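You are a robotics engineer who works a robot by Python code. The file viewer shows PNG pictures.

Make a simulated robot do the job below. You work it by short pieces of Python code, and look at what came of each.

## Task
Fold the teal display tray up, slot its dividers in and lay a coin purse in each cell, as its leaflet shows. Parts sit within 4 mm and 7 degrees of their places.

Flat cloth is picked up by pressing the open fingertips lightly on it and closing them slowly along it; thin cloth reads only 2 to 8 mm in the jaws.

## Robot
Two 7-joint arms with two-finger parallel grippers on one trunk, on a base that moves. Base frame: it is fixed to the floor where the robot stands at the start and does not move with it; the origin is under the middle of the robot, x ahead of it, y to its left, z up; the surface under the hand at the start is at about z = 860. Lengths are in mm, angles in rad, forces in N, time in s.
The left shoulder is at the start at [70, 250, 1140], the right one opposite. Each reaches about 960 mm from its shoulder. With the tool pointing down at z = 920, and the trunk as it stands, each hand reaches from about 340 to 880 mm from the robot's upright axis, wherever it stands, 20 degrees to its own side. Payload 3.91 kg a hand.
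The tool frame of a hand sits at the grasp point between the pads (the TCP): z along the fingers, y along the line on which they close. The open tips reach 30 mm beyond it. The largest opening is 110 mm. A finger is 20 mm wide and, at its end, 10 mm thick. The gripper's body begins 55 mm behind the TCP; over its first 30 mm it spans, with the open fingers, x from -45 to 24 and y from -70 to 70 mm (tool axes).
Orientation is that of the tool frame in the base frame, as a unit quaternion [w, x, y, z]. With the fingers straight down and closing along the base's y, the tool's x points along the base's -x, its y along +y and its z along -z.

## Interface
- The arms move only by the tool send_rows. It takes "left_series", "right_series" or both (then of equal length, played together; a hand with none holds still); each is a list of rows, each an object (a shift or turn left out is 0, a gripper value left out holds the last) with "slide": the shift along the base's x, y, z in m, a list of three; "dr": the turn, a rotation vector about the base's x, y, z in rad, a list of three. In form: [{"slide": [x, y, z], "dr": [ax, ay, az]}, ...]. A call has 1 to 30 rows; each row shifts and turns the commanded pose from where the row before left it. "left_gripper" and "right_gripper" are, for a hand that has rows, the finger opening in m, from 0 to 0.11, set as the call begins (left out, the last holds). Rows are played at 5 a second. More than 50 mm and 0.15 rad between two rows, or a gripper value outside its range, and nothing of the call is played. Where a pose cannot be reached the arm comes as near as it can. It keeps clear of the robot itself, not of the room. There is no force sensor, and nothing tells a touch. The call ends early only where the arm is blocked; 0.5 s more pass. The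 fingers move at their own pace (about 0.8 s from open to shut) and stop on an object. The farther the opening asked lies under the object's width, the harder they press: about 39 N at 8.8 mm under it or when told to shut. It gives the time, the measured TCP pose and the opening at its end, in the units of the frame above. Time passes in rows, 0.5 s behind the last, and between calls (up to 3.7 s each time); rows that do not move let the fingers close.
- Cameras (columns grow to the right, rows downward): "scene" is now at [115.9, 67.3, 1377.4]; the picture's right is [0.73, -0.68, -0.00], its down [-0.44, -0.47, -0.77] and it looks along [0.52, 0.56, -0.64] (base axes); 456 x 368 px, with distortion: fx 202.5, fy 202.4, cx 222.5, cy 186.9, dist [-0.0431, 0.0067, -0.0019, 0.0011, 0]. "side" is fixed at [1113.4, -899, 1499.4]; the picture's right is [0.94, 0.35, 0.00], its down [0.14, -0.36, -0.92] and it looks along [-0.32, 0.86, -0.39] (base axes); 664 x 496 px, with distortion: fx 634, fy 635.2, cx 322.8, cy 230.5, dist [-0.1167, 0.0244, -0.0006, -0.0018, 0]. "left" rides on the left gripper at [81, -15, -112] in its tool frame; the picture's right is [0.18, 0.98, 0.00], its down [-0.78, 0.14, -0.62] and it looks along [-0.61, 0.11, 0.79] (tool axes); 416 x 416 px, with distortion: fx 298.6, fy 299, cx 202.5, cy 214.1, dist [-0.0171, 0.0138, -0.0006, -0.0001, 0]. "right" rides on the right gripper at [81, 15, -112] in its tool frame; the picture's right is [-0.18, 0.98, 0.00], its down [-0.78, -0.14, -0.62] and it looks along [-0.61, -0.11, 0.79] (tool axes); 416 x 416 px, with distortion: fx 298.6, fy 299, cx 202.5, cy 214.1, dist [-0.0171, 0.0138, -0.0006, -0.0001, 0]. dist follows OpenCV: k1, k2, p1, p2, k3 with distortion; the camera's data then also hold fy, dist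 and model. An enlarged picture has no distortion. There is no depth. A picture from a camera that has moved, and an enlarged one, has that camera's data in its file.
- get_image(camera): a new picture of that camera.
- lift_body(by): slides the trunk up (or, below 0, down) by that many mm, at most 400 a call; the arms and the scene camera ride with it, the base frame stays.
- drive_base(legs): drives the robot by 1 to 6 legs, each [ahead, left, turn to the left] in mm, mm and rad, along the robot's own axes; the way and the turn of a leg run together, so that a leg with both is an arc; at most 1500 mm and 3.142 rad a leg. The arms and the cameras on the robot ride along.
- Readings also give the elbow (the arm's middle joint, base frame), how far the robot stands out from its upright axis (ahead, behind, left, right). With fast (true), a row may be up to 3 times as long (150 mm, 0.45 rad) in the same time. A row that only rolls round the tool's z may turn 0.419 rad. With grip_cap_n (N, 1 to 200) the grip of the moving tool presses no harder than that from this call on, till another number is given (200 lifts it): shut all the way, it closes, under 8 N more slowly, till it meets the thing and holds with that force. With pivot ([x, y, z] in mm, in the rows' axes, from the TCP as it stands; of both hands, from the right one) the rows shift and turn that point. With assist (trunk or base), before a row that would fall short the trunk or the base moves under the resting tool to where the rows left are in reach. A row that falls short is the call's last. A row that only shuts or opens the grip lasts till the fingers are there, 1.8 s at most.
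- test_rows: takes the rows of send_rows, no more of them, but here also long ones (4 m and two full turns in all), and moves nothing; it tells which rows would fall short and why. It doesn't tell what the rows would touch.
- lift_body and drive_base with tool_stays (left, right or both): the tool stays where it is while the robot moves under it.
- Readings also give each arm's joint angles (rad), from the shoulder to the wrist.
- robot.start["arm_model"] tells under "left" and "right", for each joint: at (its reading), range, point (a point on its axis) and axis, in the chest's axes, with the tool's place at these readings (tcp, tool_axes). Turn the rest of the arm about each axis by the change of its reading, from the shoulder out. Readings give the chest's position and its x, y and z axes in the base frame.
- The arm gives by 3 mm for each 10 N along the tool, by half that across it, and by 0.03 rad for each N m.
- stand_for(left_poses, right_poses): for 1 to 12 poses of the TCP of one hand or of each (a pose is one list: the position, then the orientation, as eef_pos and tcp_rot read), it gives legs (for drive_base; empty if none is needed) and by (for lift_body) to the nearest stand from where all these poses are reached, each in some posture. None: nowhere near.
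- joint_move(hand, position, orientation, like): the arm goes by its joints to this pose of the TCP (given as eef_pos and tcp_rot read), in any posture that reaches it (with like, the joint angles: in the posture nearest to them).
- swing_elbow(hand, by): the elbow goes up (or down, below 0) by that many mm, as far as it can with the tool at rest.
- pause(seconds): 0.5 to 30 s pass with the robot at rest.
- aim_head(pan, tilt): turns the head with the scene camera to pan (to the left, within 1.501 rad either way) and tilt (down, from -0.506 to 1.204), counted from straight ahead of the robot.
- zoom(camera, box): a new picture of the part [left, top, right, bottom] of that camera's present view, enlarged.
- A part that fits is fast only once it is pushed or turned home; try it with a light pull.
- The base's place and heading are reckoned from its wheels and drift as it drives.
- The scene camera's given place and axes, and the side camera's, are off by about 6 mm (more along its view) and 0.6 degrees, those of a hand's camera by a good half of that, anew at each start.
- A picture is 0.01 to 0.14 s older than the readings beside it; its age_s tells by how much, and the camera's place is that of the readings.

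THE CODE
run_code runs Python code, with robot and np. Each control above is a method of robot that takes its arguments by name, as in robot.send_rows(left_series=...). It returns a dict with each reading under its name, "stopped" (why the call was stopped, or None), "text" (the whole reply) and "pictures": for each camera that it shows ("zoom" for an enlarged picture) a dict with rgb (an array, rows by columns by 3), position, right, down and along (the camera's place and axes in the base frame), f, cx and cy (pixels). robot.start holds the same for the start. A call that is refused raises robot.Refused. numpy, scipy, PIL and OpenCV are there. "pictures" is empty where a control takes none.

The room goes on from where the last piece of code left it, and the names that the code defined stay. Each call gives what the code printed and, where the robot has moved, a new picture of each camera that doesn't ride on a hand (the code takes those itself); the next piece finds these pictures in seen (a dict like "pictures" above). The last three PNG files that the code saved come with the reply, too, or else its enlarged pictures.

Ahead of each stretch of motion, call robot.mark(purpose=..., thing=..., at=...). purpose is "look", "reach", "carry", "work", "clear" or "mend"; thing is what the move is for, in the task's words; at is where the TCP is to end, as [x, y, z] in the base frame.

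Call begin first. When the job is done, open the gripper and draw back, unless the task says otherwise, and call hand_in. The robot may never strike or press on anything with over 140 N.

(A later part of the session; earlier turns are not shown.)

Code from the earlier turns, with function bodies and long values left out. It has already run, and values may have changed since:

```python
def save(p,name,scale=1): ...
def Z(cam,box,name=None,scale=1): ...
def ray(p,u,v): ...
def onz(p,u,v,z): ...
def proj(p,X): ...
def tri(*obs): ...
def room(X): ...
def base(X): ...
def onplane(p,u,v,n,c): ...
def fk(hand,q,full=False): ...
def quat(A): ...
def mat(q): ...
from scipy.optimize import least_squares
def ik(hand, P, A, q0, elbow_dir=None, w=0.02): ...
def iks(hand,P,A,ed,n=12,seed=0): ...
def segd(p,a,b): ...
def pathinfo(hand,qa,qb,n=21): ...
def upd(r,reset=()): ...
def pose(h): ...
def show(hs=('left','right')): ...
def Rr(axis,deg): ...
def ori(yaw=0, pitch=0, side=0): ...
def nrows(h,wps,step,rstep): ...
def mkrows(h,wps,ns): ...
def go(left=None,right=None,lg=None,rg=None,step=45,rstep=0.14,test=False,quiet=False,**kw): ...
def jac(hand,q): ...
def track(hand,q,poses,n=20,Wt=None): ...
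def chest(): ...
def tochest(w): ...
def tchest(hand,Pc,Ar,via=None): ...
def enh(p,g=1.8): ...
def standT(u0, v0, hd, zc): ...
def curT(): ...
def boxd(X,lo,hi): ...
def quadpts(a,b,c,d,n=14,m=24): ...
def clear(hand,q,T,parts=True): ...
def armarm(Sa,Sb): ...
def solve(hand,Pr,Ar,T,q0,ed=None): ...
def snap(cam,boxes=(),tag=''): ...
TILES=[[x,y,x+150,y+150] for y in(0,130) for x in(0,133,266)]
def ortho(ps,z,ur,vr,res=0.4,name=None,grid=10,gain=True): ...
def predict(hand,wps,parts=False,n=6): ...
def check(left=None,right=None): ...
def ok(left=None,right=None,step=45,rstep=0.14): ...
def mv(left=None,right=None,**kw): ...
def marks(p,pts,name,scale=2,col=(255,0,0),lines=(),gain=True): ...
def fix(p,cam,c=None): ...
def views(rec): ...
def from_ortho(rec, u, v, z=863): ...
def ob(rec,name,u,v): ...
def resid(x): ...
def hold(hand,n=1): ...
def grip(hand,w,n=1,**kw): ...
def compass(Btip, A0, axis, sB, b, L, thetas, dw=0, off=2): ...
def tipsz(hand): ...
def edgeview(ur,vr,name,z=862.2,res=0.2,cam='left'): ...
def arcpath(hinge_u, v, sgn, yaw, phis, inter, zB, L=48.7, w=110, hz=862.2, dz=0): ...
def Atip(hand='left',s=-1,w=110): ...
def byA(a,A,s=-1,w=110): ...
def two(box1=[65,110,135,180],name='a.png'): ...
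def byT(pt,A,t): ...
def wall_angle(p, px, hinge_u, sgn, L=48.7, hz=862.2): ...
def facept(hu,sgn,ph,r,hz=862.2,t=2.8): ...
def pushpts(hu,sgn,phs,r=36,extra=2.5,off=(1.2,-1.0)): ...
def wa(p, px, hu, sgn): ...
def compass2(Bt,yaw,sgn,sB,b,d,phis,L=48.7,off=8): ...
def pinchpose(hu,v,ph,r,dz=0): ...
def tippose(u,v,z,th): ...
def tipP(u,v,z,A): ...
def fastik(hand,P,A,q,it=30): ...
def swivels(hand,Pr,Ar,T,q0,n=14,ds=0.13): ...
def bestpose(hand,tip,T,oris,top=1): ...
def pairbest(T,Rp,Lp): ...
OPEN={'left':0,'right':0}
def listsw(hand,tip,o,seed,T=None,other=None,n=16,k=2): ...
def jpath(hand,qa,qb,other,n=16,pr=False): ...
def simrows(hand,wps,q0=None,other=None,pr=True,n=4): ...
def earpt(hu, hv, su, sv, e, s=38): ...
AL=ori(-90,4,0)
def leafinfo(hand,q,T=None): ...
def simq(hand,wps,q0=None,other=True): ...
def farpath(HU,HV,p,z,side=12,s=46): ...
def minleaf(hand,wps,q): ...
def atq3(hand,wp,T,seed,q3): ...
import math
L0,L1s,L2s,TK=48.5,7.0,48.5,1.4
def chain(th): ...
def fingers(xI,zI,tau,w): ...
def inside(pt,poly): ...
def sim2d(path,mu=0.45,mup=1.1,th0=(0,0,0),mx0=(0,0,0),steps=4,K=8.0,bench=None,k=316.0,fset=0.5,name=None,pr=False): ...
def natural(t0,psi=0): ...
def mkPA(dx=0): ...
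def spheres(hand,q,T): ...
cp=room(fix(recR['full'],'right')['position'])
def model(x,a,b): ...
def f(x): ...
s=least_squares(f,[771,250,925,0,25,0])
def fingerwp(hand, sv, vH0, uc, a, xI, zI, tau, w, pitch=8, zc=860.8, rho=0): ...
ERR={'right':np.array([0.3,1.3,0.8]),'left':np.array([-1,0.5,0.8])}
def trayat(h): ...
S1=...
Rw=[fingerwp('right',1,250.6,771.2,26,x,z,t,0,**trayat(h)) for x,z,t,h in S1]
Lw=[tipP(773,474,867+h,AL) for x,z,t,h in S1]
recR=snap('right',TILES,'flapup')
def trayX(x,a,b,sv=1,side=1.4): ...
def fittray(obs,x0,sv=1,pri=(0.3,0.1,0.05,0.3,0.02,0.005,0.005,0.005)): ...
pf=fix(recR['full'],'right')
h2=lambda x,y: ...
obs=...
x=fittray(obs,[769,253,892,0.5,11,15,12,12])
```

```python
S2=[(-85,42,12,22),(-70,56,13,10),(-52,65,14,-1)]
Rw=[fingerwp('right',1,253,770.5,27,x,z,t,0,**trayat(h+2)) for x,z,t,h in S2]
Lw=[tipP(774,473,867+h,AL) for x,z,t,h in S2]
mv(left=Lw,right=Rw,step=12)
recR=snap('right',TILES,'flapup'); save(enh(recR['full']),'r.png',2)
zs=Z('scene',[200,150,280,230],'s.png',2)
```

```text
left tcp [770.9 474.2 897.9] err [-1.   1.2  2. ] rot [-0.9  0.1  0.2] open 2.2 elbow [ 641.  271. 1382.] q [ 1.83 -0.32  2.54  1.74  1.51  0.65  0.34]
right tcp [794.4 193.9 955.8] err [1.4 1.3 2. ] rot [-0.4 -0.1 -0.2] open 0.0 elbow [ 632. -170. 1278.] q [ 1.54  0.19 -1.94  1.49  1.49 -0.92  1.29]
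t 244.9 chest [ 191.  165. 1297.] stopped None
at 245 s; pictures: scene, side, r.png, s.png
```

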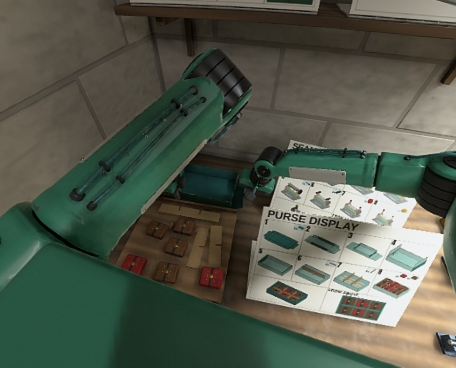

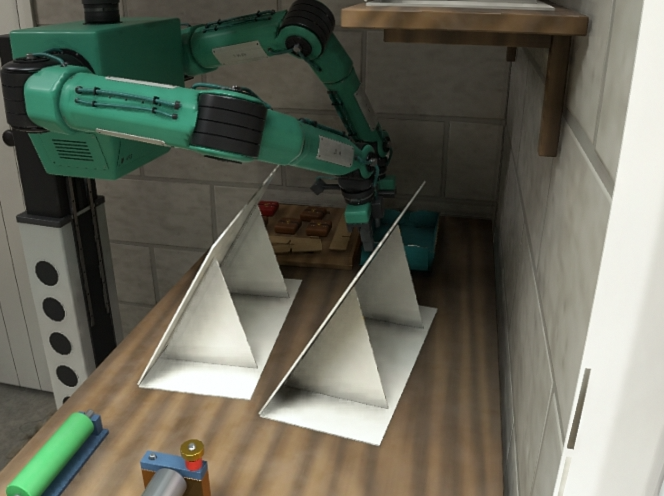

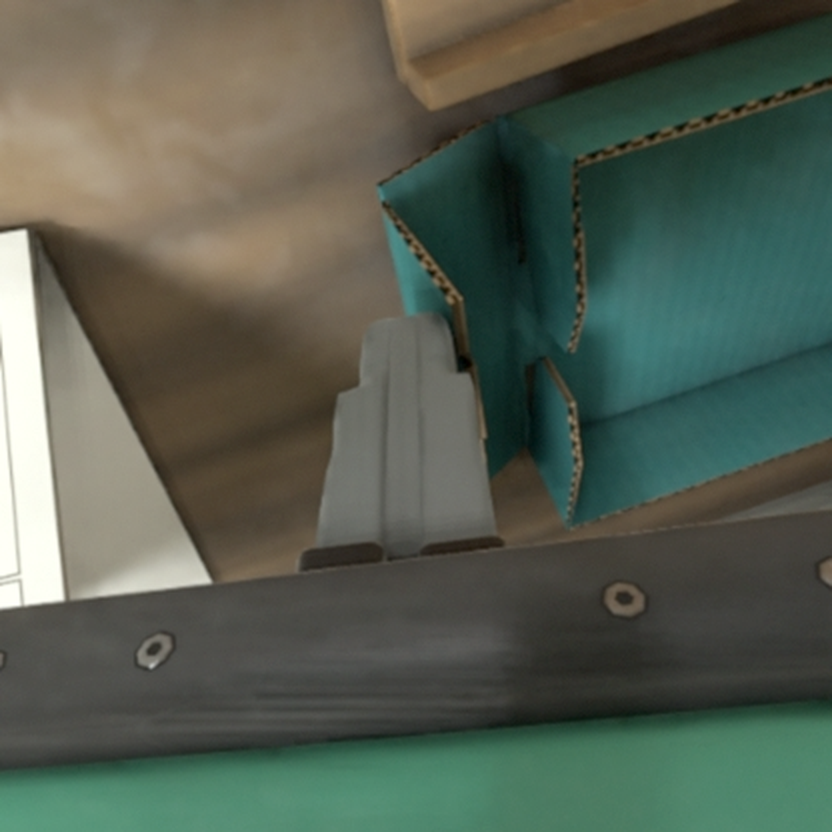

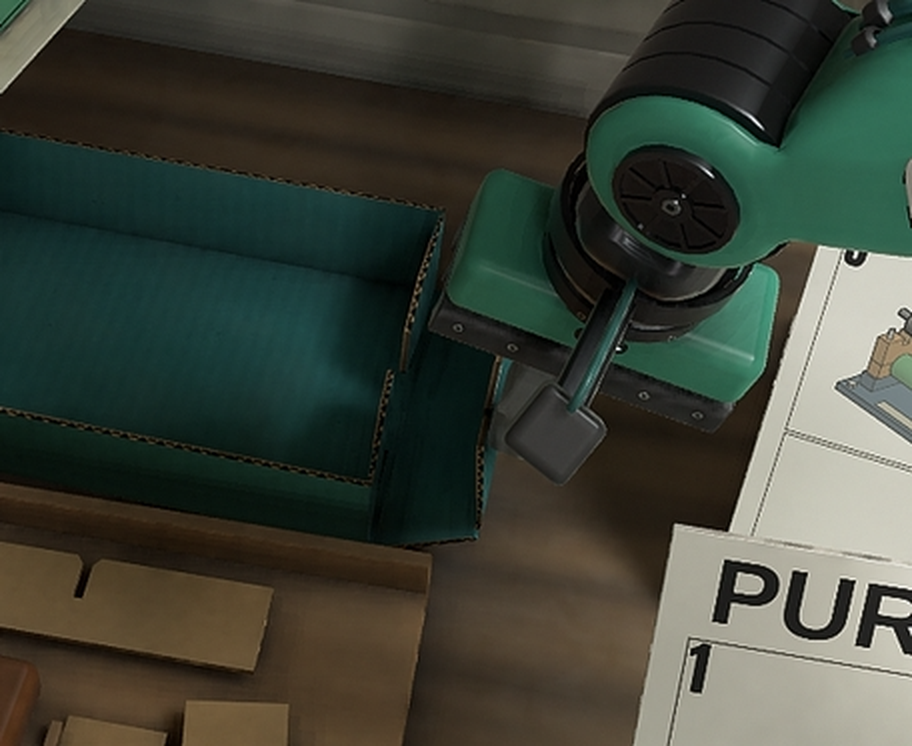

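```python
pf=fix(recR['full'],'right')
obs=[(pf,h2(459,296),(5,101,0)),(pf,h2(379,186),(-1.4,48.5,0)),(pf,h2(500,118),(0,0,0)),(pf,h2(527,450),(155,0,0)),(pf,h2(484,436),(149,101,0))]
x=fittray(obs,[770,252,861,0.5,-5,45,25,22],pri=(0.3,0.3,0.2,0.3,0.02,0.005,0.005,0.005))
psn=fix(zs,'scene')
print(room(tri((pf,*h2(570,527)),(psn,*h2(444,209)))[0]),room(tri((pf,*h2(578,160)),(psn,*h2(372,481)))[0]))
for a,b in ((5,101),(22,104),(30,104),(155,0)): print(a,b,trayX(x,a,b).round(1))
print(tipsz('right'))
zd=Z('side',[340,150,470,290],'d.png',1.5)
```

```text
fit [783.6 254.4 868.2   4.9  13.6 -13.9  52.7  76.5] res [ -1.1 -11.5  -8.1  -3.    7.3  16.1  -1.2 -23.3   3.3  19.5]
[932.8  254.85 911.56] [770.84 253.52 911.15]
5 101 [799.  223.7 899.4]
22 104 [816.  226.5 898. ]
30 104 [823.7 227.2 896.1]
155 0 [934.1 267.3 833.1]
[array([798.7 , 200.84, 926.94]), array([798.7 , 200.84, 926.94])]
at 245 s; pictures: d.png
```

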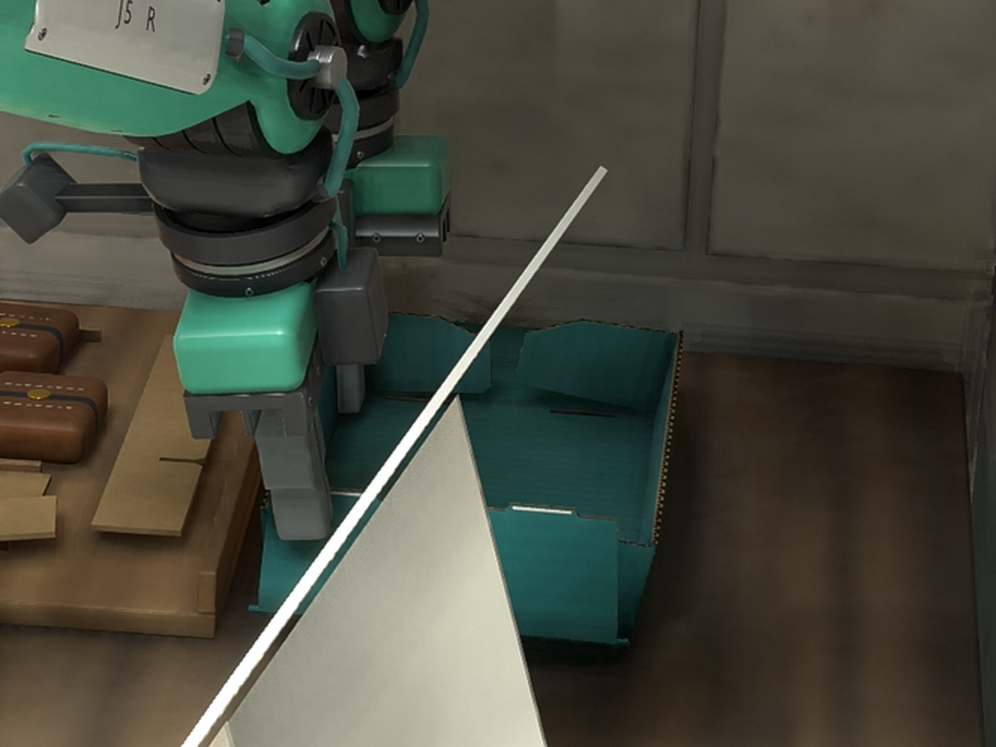

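```python
X1=tri((pf,*h2(379,186)),(psn,*h2(478,540))); X2=tri((pf,*h2(459,296)),(psn,*h2(488,418))); print(room(X1[0]).round(1),X1[1],room(X2[0]).round(1),X2[1])
print(room(onplane(pf,*h2(379,186),base([1,0,0]),772.6)),room(onplane(pf,*h2(459,296),base([1,0,0]),779)),room(onplane(pf,*h2(500,118),base([1,0,0]),773)))
```

```text
[778.9 208.5 874.6] [0.9, 0.9] [767.2 208.3 963.1] [4.1, 4.1]
[772.6  207.11 889.85] [779.   211.95 939.89] [773.   250.32 868.07]
at 245 s; pictures: none, as the robot has not moved
```

```python
KK=np.array([316.,160,160])
def fromO(x,z,t,w): return (x+w*math.cos(math.radians(t)),z+w*math.sin(math.radians(t)),t,w)
PB=[(-50,66,14,0),(-43,57,12,0),(-34,47,10,0),(-28,36,8,0),(-25,24,6,0),(-25,13,5,0),(-25,7,5,0),(-25,30,5,0),(-30,60,5,0),(-40,80,5,0)]
for mu in (0.2,0.45,1.0):
    o,mx=sim2d(PB,mu,th0=(27,36,32),mx0=(27,36,32),steps=2,K=3,k=KK,name='sim%d.png'%(mu*100) if mu==0.45 else None); print(mu,[ (tuple(int(v) for v in a),float(b[0])) for a,b in o],mx.round())
PC=[fromO(-53,2,15,85),fromO(-47,6,15,85),fromO(-43,14,15,85),fromO(-36,23,16,85),fromO(-26,31,17,85),fromO(-14,37,18,85),fromO(-1,41,18,85),fromO(-1,41,18,60),fromO(-1,41,18,38),fromO(-1,33,14,36),fromO(-1,24,8,33),fromO(-1,20,4,22),fromO(-1,19,0,9.5)]
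for mu in (0.2,0.45):
  for g in (90,75):
    o,mx=sim2d(PC,mu,th0=(14,g*0.57,g*0.57),mx0=(28,g*1.14,g*1.14),steps=2,K=3,k=KK,name='simB%d.png'%g if mu==0.45 else None); print(mu,g,[ (tuple(int(v) for v in a),tuple(float(v) for v in b)) for a,b in o])
```

```text
0.2 [((23, 47, 42), 1.6), ((18, 58, 53), 2.1), ((13, 69, 64), 2.7), ((7, 77, 75), 3.2), ((0, 82, 86), 3.9), ((-1, 81, 100), 1.2), ((14, 70, 76), 2.2), ((14, 49, 58), 0.6), ((14, 41, 50), 0.0)] [ 27.  83. 100.]
0.45 [((19, 48, 45), 1.6), ((14, 58, 56), 2.0), ((8, 67, 67), 2.5), ((3, 74, 78), 3.1), ((0, 80, 89), 4.0), ((-1, 78, 103), 1.3), ((14, 68, 77), 2.2), ((17, 49, 59), 0.4), ((14, 40, 51), 0.0)] [ 27.  80. 103.]
1.0 [((19, 48, 45), 1.6), ((13, 58, 57), 2.0), ((7, 66, 68), 2.5), ((0, 71, 81), 3.1), ((-1, 72, 96), 4.2), ((-1, 73, 108), 1.5), ((14, 66, 80), 2.2), ((20, 46, 61), 0.4), ((14, 38, 54), 0.0)] [ 27.  76. 108.]
0.2 90 [((15, 54, 51), (0.0, 1.4)), ((24, 54, 51), (0.0, 5.4)), ((38, 50, 51), (0.0, 9.2)), ((54, 51, 51), (0.0, 5.5)), ((71, 51, 51), (0.0, 4.5)), ((88, 51, 51), (0.0, 6.0)), ((88, 51, 51), (0.0, 6.0)), ((88, 51, 51), (0.0, 6.0)), ((87, 58, 56), (0.4, 6.2)), ((86, 69, 65), (1.0, 6.6)), ((87, 74, 79), (2.4, 9.7)), ((88, 83, 94), (3.9, 9.4))]
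0.2 75 [((15, 50, 43), (0.0, 3.7)), ((25, 50, 43), (0.0, 6.9)), ((38, 44, 43), (0.0, 9.5)), ((54, 42, 43), (0.0, 5.5)), ((71, 43, 43), (0.0, 4.4)), ((88, 43, 43), (0.0, 6.0)), ((88, 43, 43), (0.0, 6.0)), ((88, 48, 48), (0.5, 6.3)), ((87, 58, 56), (1.1, 6.0)), ((86, 70, 64), (1.6, 6.0)), ((86, 73, 80), (3.1, 10.3)), ((88, 79, 97), (4.4, 9.7))]
0.45 90 [((15, 54, 51), (0.0, 1.4)), ((24, 54, 51), (0.0, 5.4)), ((38, 50, 51), (0.0, 9.2)), ((54, 51, 51), (0.0, 5.5)), ((71, 51, 51), (0.0, 4.5)), ((88, 51, 51), (0.0, 6.0)), ((88, 51, 51), (0.0, 6.0)), ((88, 51, 51), (0.0, 6.0)), ((87, 58, 56), (0.4, 6.2)), ((86, 69, 65), (1.0, 6.6)), ((87, 74, 79), (2.4, 9.7)), ((88, 83, 94), (3.9, 9.4))]
0.45 75 [((15, 50, 43), (0.0, 3.7)), ((25, 50, 43), (0.0, 6.9)), ((38, 44, 43), (0.0, 9.5)), ((54, 42, 43), (0.0, 5.5)), ((71, 43, 43), (0.0, 4.4)), ((88, 43, 43), (0.0, 6.0)), ((88, 43, 43), (0.0, 6.0)), ((88, 48, 48), (0.5, 6.3)), ((87, 58, 56), (1.1, 6.0)), ((86, 70, 64), (1.6, 6.0)), ((86, 73, 80), (3.1, 10.3)), ((88, 79, 97), (4.4, 9.7))]
at 245 s; pictures: sim45.png, simB90.png, simB75.png
```

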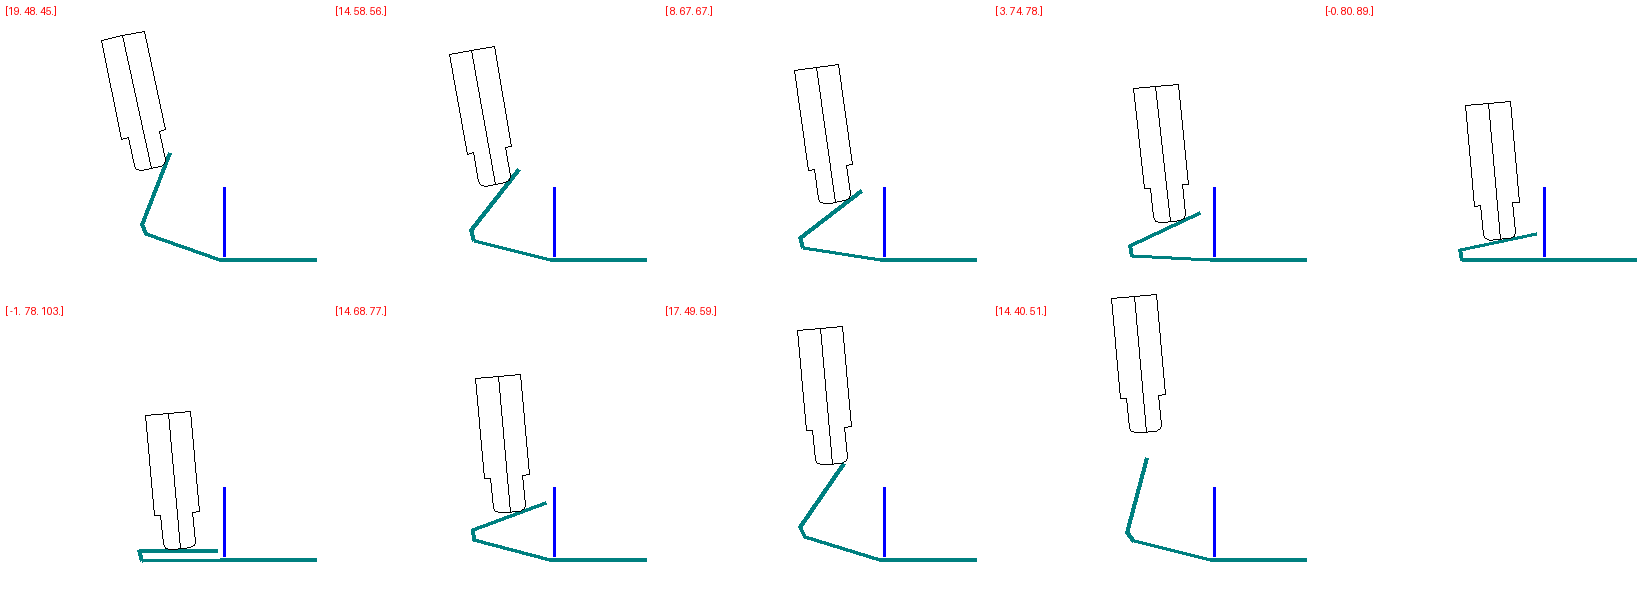

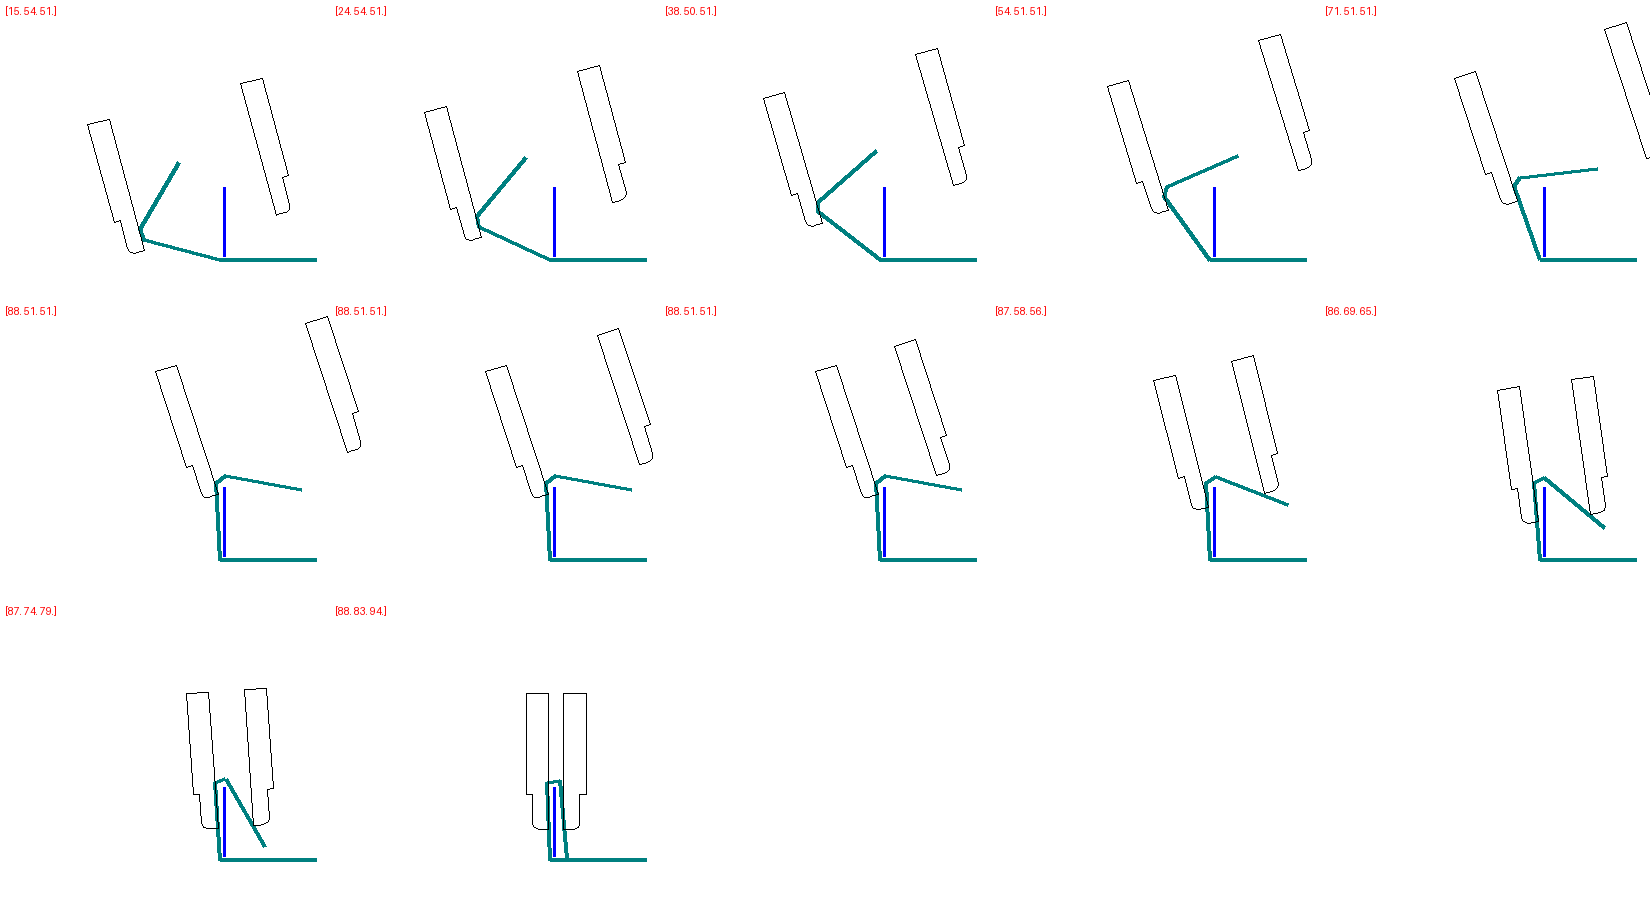

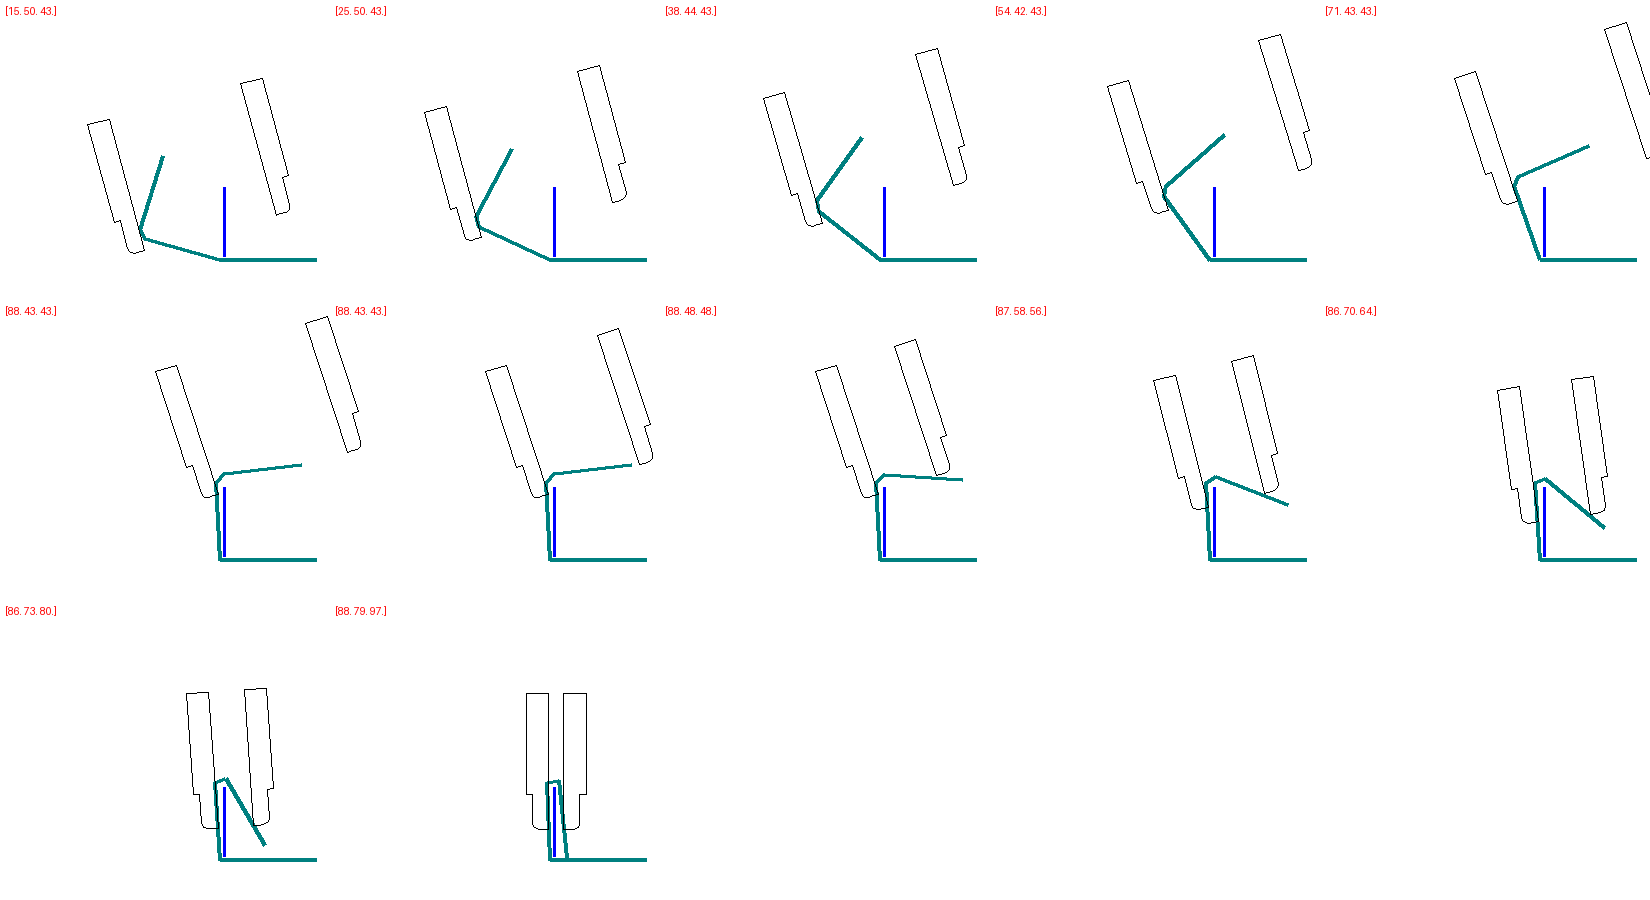

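```python
S3=[(-48,56,12),(-42,44,10),(-36,32,8),(-32,20,6),(-30,12,4),(-30,7.5,3)]
Rw=[fingerwp('right',1,251,775.5,28,x,z,t,0,pitch=6) for x,z,t in S3]
simq('right',Rw)
robot.mark(purpose='work',thing='right inner end panel of the teal tray',at=list(base(Rw[-1][0])))
mv(right=Rw,step=14); show(('left',))
recR=snap('right',TILES,'flapflat'); save(enh(recR['full']),'r.png',2)
zs=Z('scene',[200,150,280,230],'s.png',2)
```

```text
[800. 195. 945.] [ 1.51  0.15 -1.93  1.39  1.55 -0.96  1.21] el [ 634. -156. 1266.] L1 52(6) L2 25(11) {} aa 148
   [800. 203. 933.] [ 1.5   0.11 -1.95  1.36  1.54 -0.98  1.22] el [ 636. -141. 1261.] L1 48(6) L2 28(11) {} aa 143
   [800. 210. 922.] [ 1.49  0.07 -1.97  1.32  1.53 -0.99  1.23] el [ 637. -125. 1256.] L1 44(6) L2 33(11) {} aa 136
   [800. 215. 910.] [ 1.47  0.03 -1.98  1.28  1.53 -1.01  1.23] el [ 637. -111. 1250.] L1 39(6) L2 37(11) {} aa 131
   [800. 218. 902.] [ 1.47  0.   -2.    1.25  1.52 -1.03  1.23] el [ 637.  -99. 1247.] L1 36(5) L2 41(11) {} aa 127
   [800. 218. 897.] [ 1.46 -0.01 -2.01  1.23  1.52 -1.04  1.23] el [ 637.  -94. 1245.] L1 34(5) L2 42(11) {} aa 126
right tcp [800.6 221.  900.6] err [0.5 2.8 3.3] rot [ 0.4 -0.1  0.1] open 0.0 elbow [ 638.  -95. 1248.] q [ 1.46 -0.   -2.    1.25  1.51 -1.04  1.25]
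t 246.4 chest [ 191.  166. 1300.] stopped None
left tcp [769.7 472.7 898.5] err [-2.2 -0.3  2.6] rot [-0.8 -0.   0.5] open 2.2 elbow [ 642.  272. 1380.] q [ 1.82 -0.31  2.55  1.74  1.52  0.65  0.34]
t 246.4 chest [ 191.  166. 1300.] stopped None
at 246 s; pictures: scene, side, r.png, s.png
```

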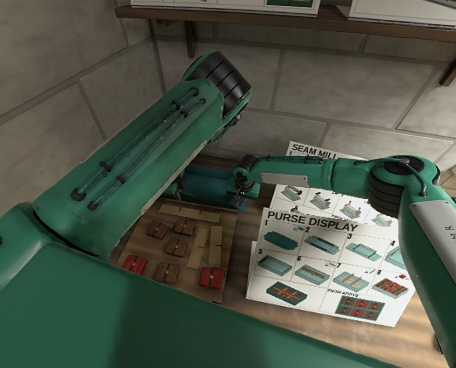

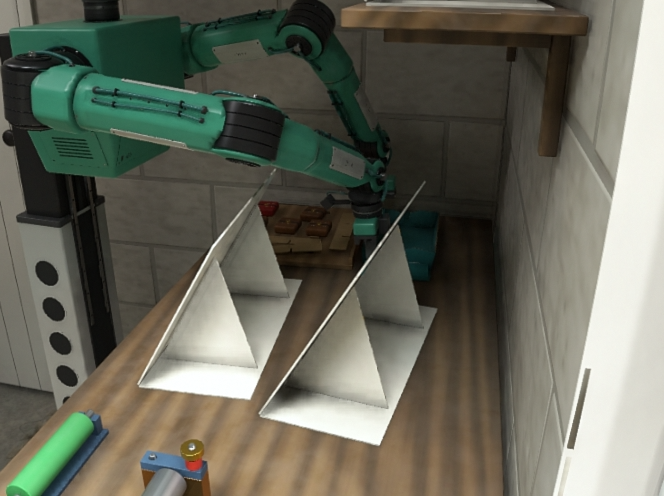

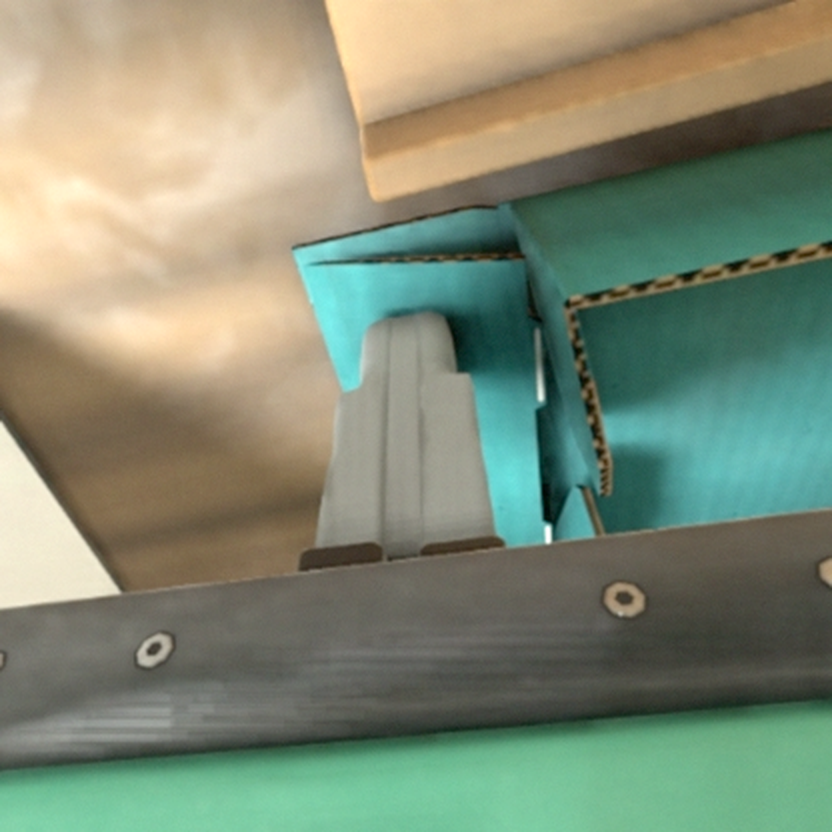

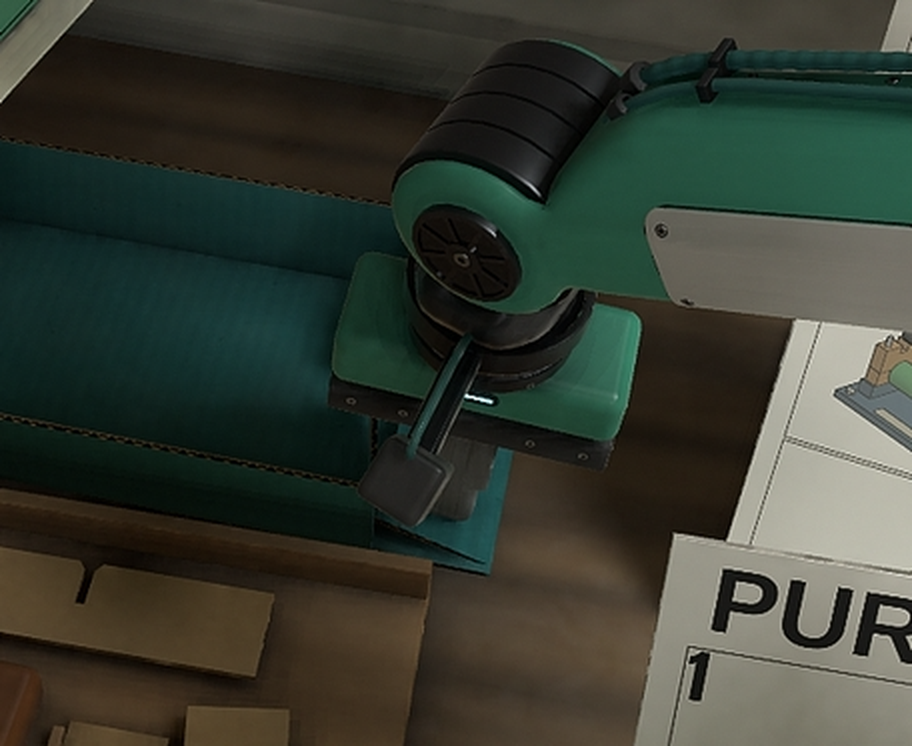

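```python
za=Z('right',[135,90,275,170]); save(enh(za),'a.png',3)
zs=Z('scene',[228,192,248,212]); save(enh(zs),'s.png',2)
ortho(views(recR),862.2,(760,840),(190,270),0.1,'b.png')
```

```text
at 246 s; pictures: a.png, s.png, b.png
```

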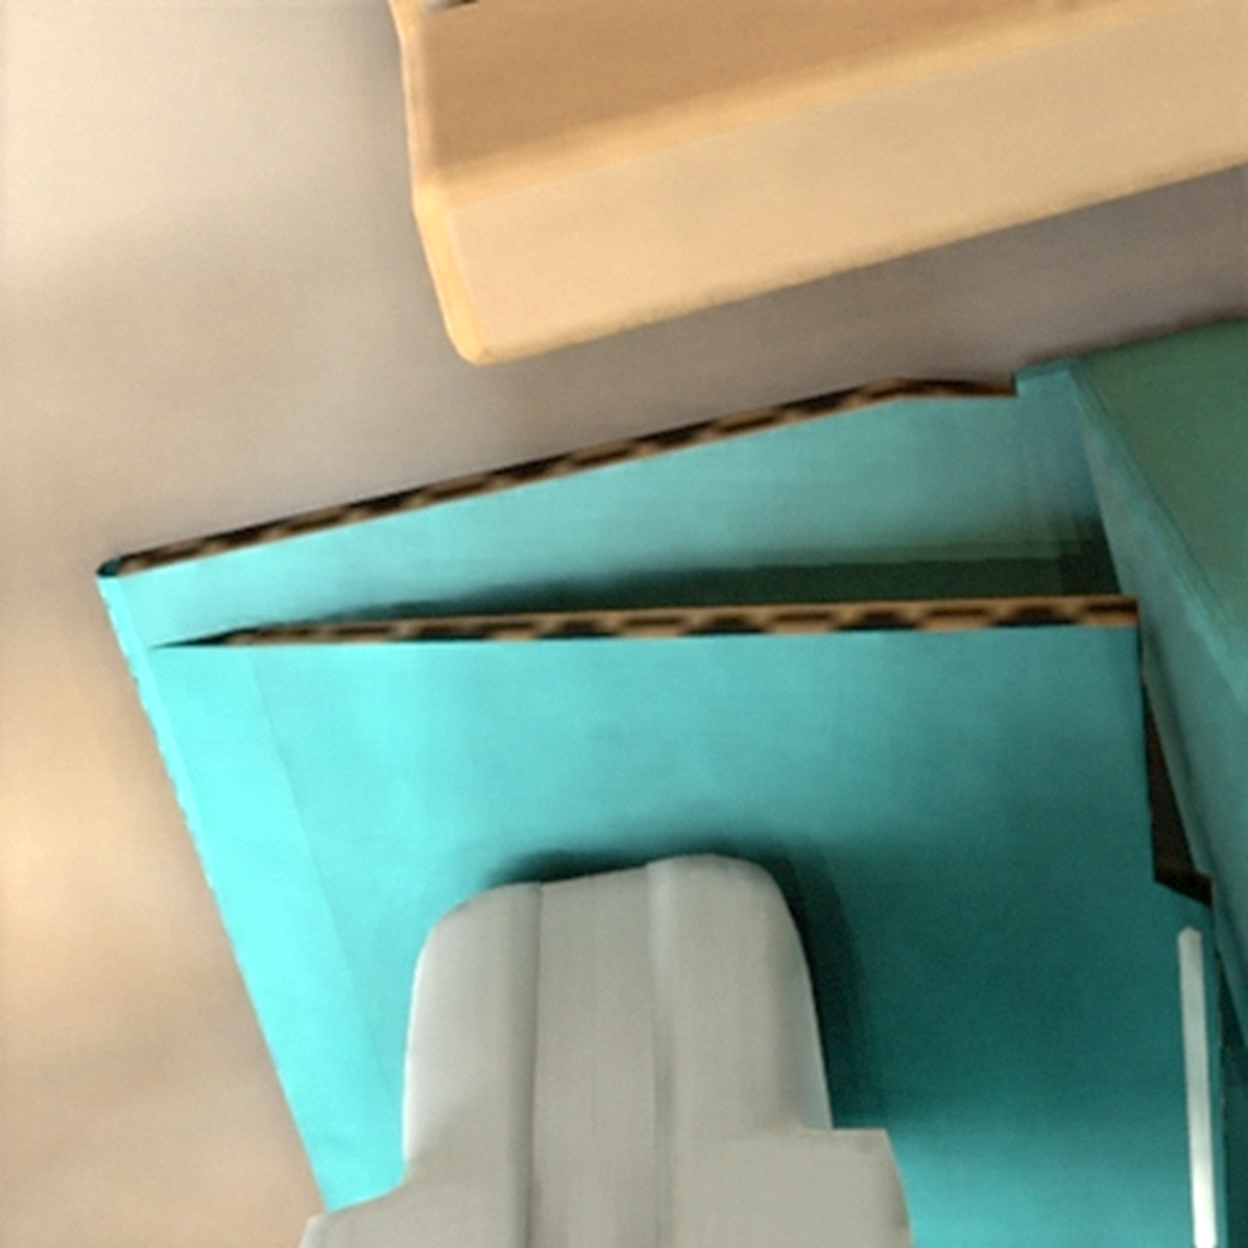

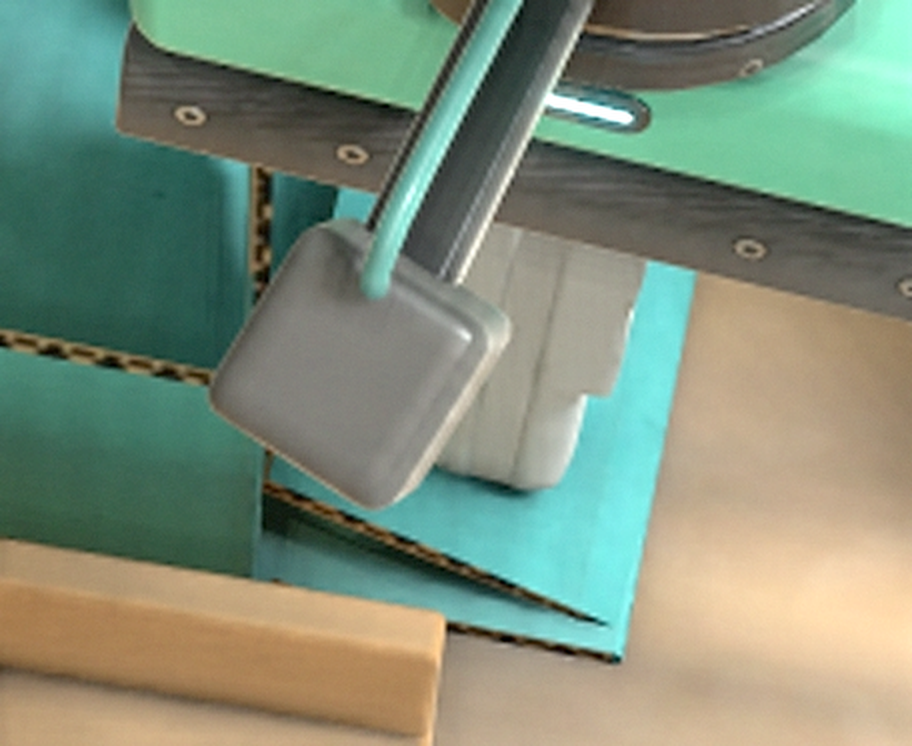

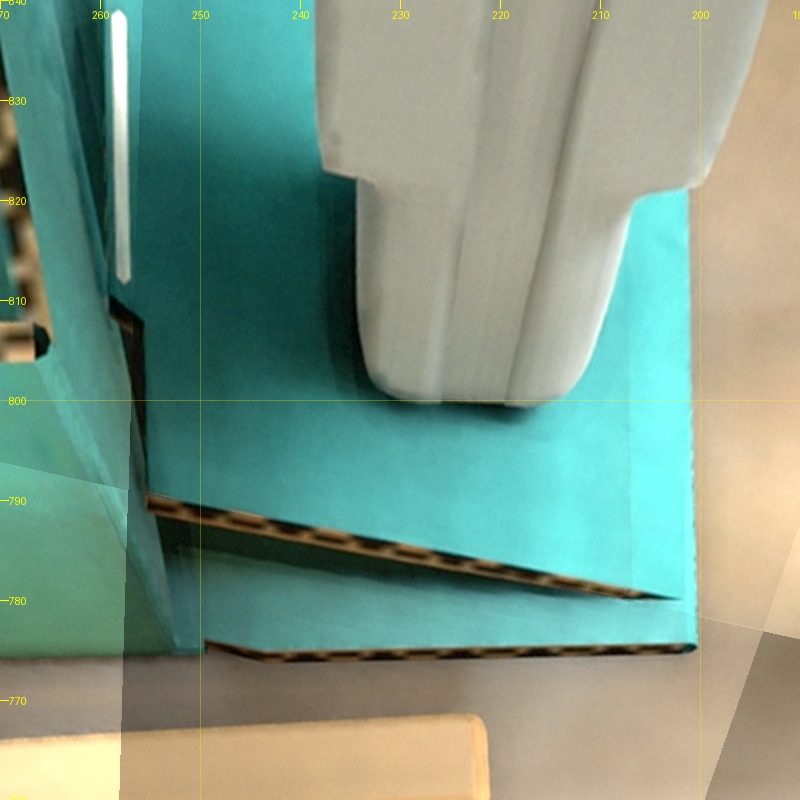

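```python
r=robot.pause(seconds=1); upd(r)
VH,UC=250,775.5
Rw=[fingerwp('right',1,VH,UC,30,x,z,t,0,pitch=6) for x,z,t in [(-36,30,5),(-47,58,9),(-42,78,12)]]
def owp(hand,sv,vH0,uc,a,x,z,t,w,pitch=6): return fingerwp(hand,sv,vH0,uc,a,*fromO(x,z,t,w)[:3],w,pitch=pitch)
robot.mark(purpose='reach',thing='right end wall of the teal tray',at=list(base(owp('right',1,VH,UC,32,-54,4,15,85)[0])))
mv(right=Rw,step=30,quiet=True)
OPEN['right']=85
Rw=[owp('right',1,VH,UC,32,x,z,15,85) for x,z in [(-62,72),(-58,45),(-55,20),(-54,4.5)]]
Rw[0]=Rw[0]+(10,)
simq('right',Rw); mv(right=Rw,rg=85,step=25)
recR=snap('right',TILES,'straddle'); save(enh(recR['full']),'r.png',2)
zs=Z('scene',[210,165,270,225]); save(enh(zs),'s.png',2); print(tipsz('right'))
```

```text
[804. 220. 972.] [ 1.52  0.13 -1.88  1.38  1.58 -0.97  1.21] el [ 637. -148. 1271.] L1 66(6) L2 47(11) {} aa 126
   [804. 224. 945.] [ 1.48  0.11 -1.9   1.35  1.56 -0.94  1.21] el [ 637. -140. 1255.] L1 50(6) L2 42(11) {} aa 135
   [804. 227. 920.] [ 1.45  0.09 -1.92  1.31  1.54 -0.91  1.2 ] el [ 636. -132. 1240.] L1 35(5) L2 40(11) {} aa 144
   [804. 228. 904.] [ 1.42  0.08 -1.93  1.28  1.53 -0.89  1.19] el [ 635. -128. 1230.] L1 25(5) L2 38(12) {} aa 144
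right tcp [805.4 229.9 904.5] err [1.3 1.8 0.2] rot [-0.1 -0.1  0.1] open 85.0 elbow [ 634. -129. 1231.] q [ 1.42  0.08 -1.92  1.29  1.51 -0.9   1.2 ]
t 250.9 chest [ 193.  165. 1297.] stopped None
[array([808.63, 196.48, 864.74]), array([808.44, 278.62, 886.61])]
at 251 s; pictures: scene, side, r.png, s.png
```

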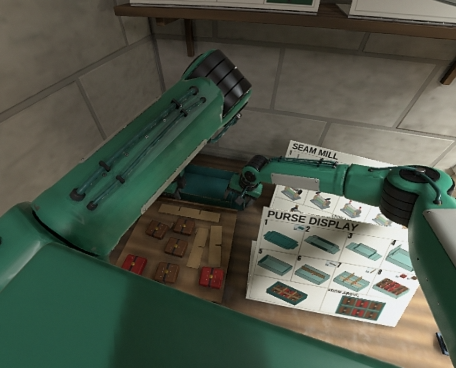

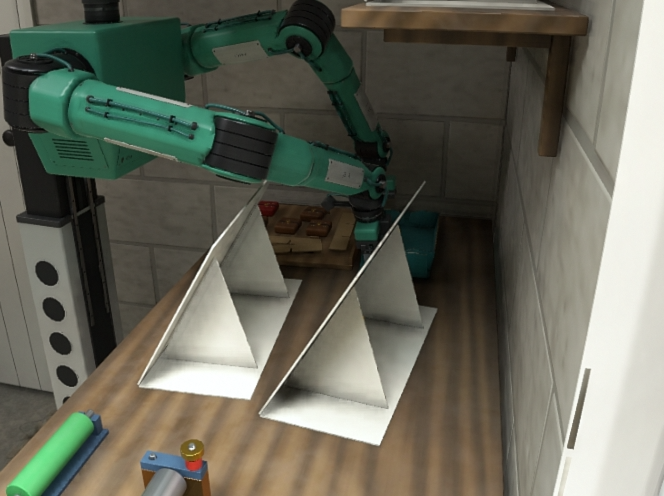

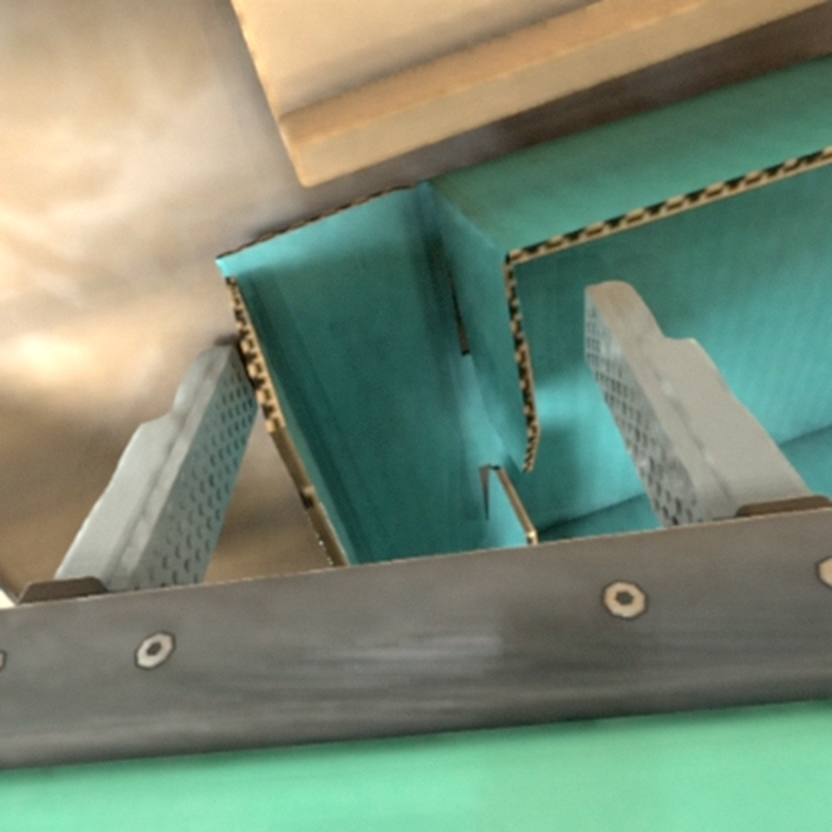

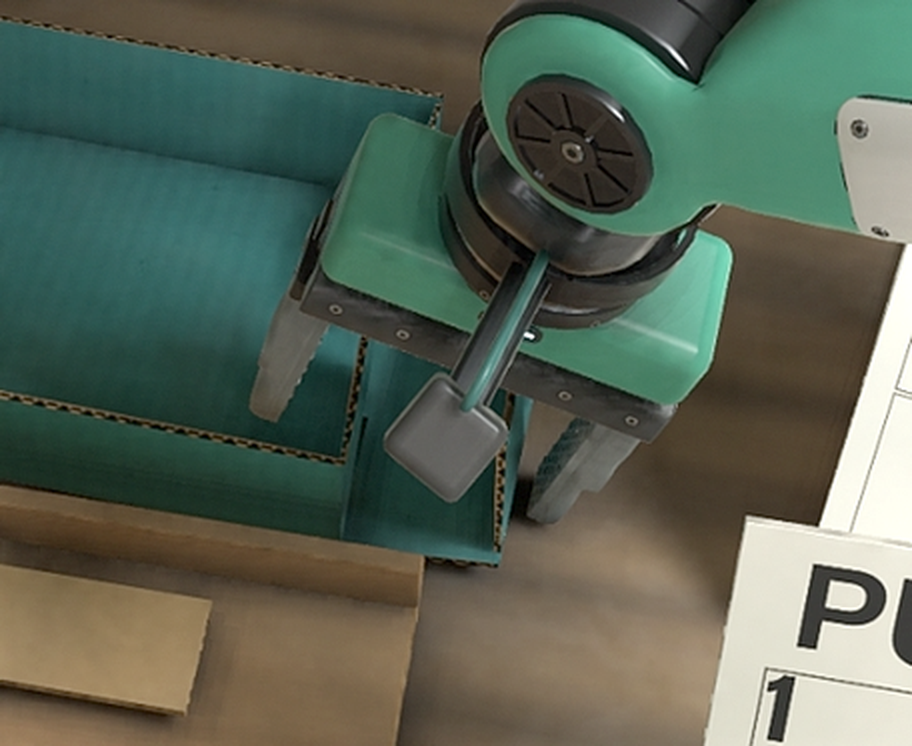

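```python
pf=fix(recR['full'],'right'); UU=base([1,0,0])
H0n=room(onz(pf,*h2(421,186),860.8)); print('H0',H0n)
print('H1',room(onplane(pf,*h2(219,261),UU,H0n[0]-1.4)),'edge',room(onplane(pf,*h2(274,428),UU,H0n[0]+5)),'wall top',room(onz(pf,*h2(510,258),909.5)))
print('H1 by radius',[ (z,room(onz(pf,*h2(219,261),z)).round(1)) for z in (862,866,870)])
```

```text
H0 [776.15 250.75 860.8 ]
H1 [774.75 201.11 871.18] edge [781.15 205.34 923.21] wall top [772.51 252.98 909.5 ]
H1 by radius [(862, array([778.8, 199.9, 862. ])), (866, array([777.1, 200.4, 866. ])), (870, array([775.3, 201. , 870. ]))]
at 251 s; pictures: none, as the robot has not moved
```

```python
VH,UC=250.7,776
ERR['right']=np.array([0.8,1.6,0.5])
S4=[(-49.5,2,15),(-45.3,2.3,15),(-43,9.5,15),(-37.3,20,15),(-29.3,29,16),(-19,36,17),(-8.5,40,18),(1.0,41,18)]
Rw=[owp('right',1,VH,UC,32,x,z,t,85) for x,z,t in S4]
simq('right',Rw[::3]+Rw[-1:])
robot.mark(purpose='work',thing='right end wall of the teal tray',at=list(base(Rw[-1][0])))
mv(right=Rw,step=14); show(('left',))
recR=snap('right',TILES,'endup'); save(enh(recR['full']),'r.png',2)
zs=Z('scene',[210,165,270,225]); save(enh(zs),'s.png',2); print(tipsz('right'))
```

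```text
[804. 233. 902.] [ 1.41  0.07 -1.92  1.27  1.52 -0.9   1.19] el [ 635. -124. 1226.] L1 23(5) L2 41(12) {} aa 139
   [804. 245. 920.] [ 1.43  0.05 -1.91  1.27  1.53 -0.92  1.2 ] el [ 637. -117. 1236.] L1 33(5) L2 57(12) {} aa 128
   [804. 272. 942.] [ 1.44  0.02 -1.87  1.26  1.56 -0.92  1.21] el [ 638. -106. 1240.] L1 41(5) L2 82(12) {} aa 103
   [804. 281. 943.] [ 1.44  0.   -1.87  1.24  1.56 -0.92  1.21] el [ 638.  -97. 1240.] L1 41(5) L2 91(12) {} aa 94
right tcp [802.6 282.7 943. ] err [-1.5  1.4  0.2] rot [-0.7 -0.3  0.1] open 85.7 elbow [ 636.  -94. 1248.] q [ 1.46 -0.   -1.88  1.25  1.56 -0.92  1.22]
t 252.9 chest [ 192.  166. 1298.] stopped None
left tcp [770.5 474.5 898.1] err [-1.4  1.5  2.2] rot [-0.8  0.2  0.2] open 2.2 elbow [ 641.  274. 1379.] q [ 1.82 -0.31  2.54  1.74  1.51  0.65  0.34]
t 252.9 chest [ 192.  166. 1298.] stopped None
[array([805.98, 250.7 , 901.77]), array([805.69, 332.51, 927.3 ])]
at 253 s; pictures: scene, side, r.png, s.png
```

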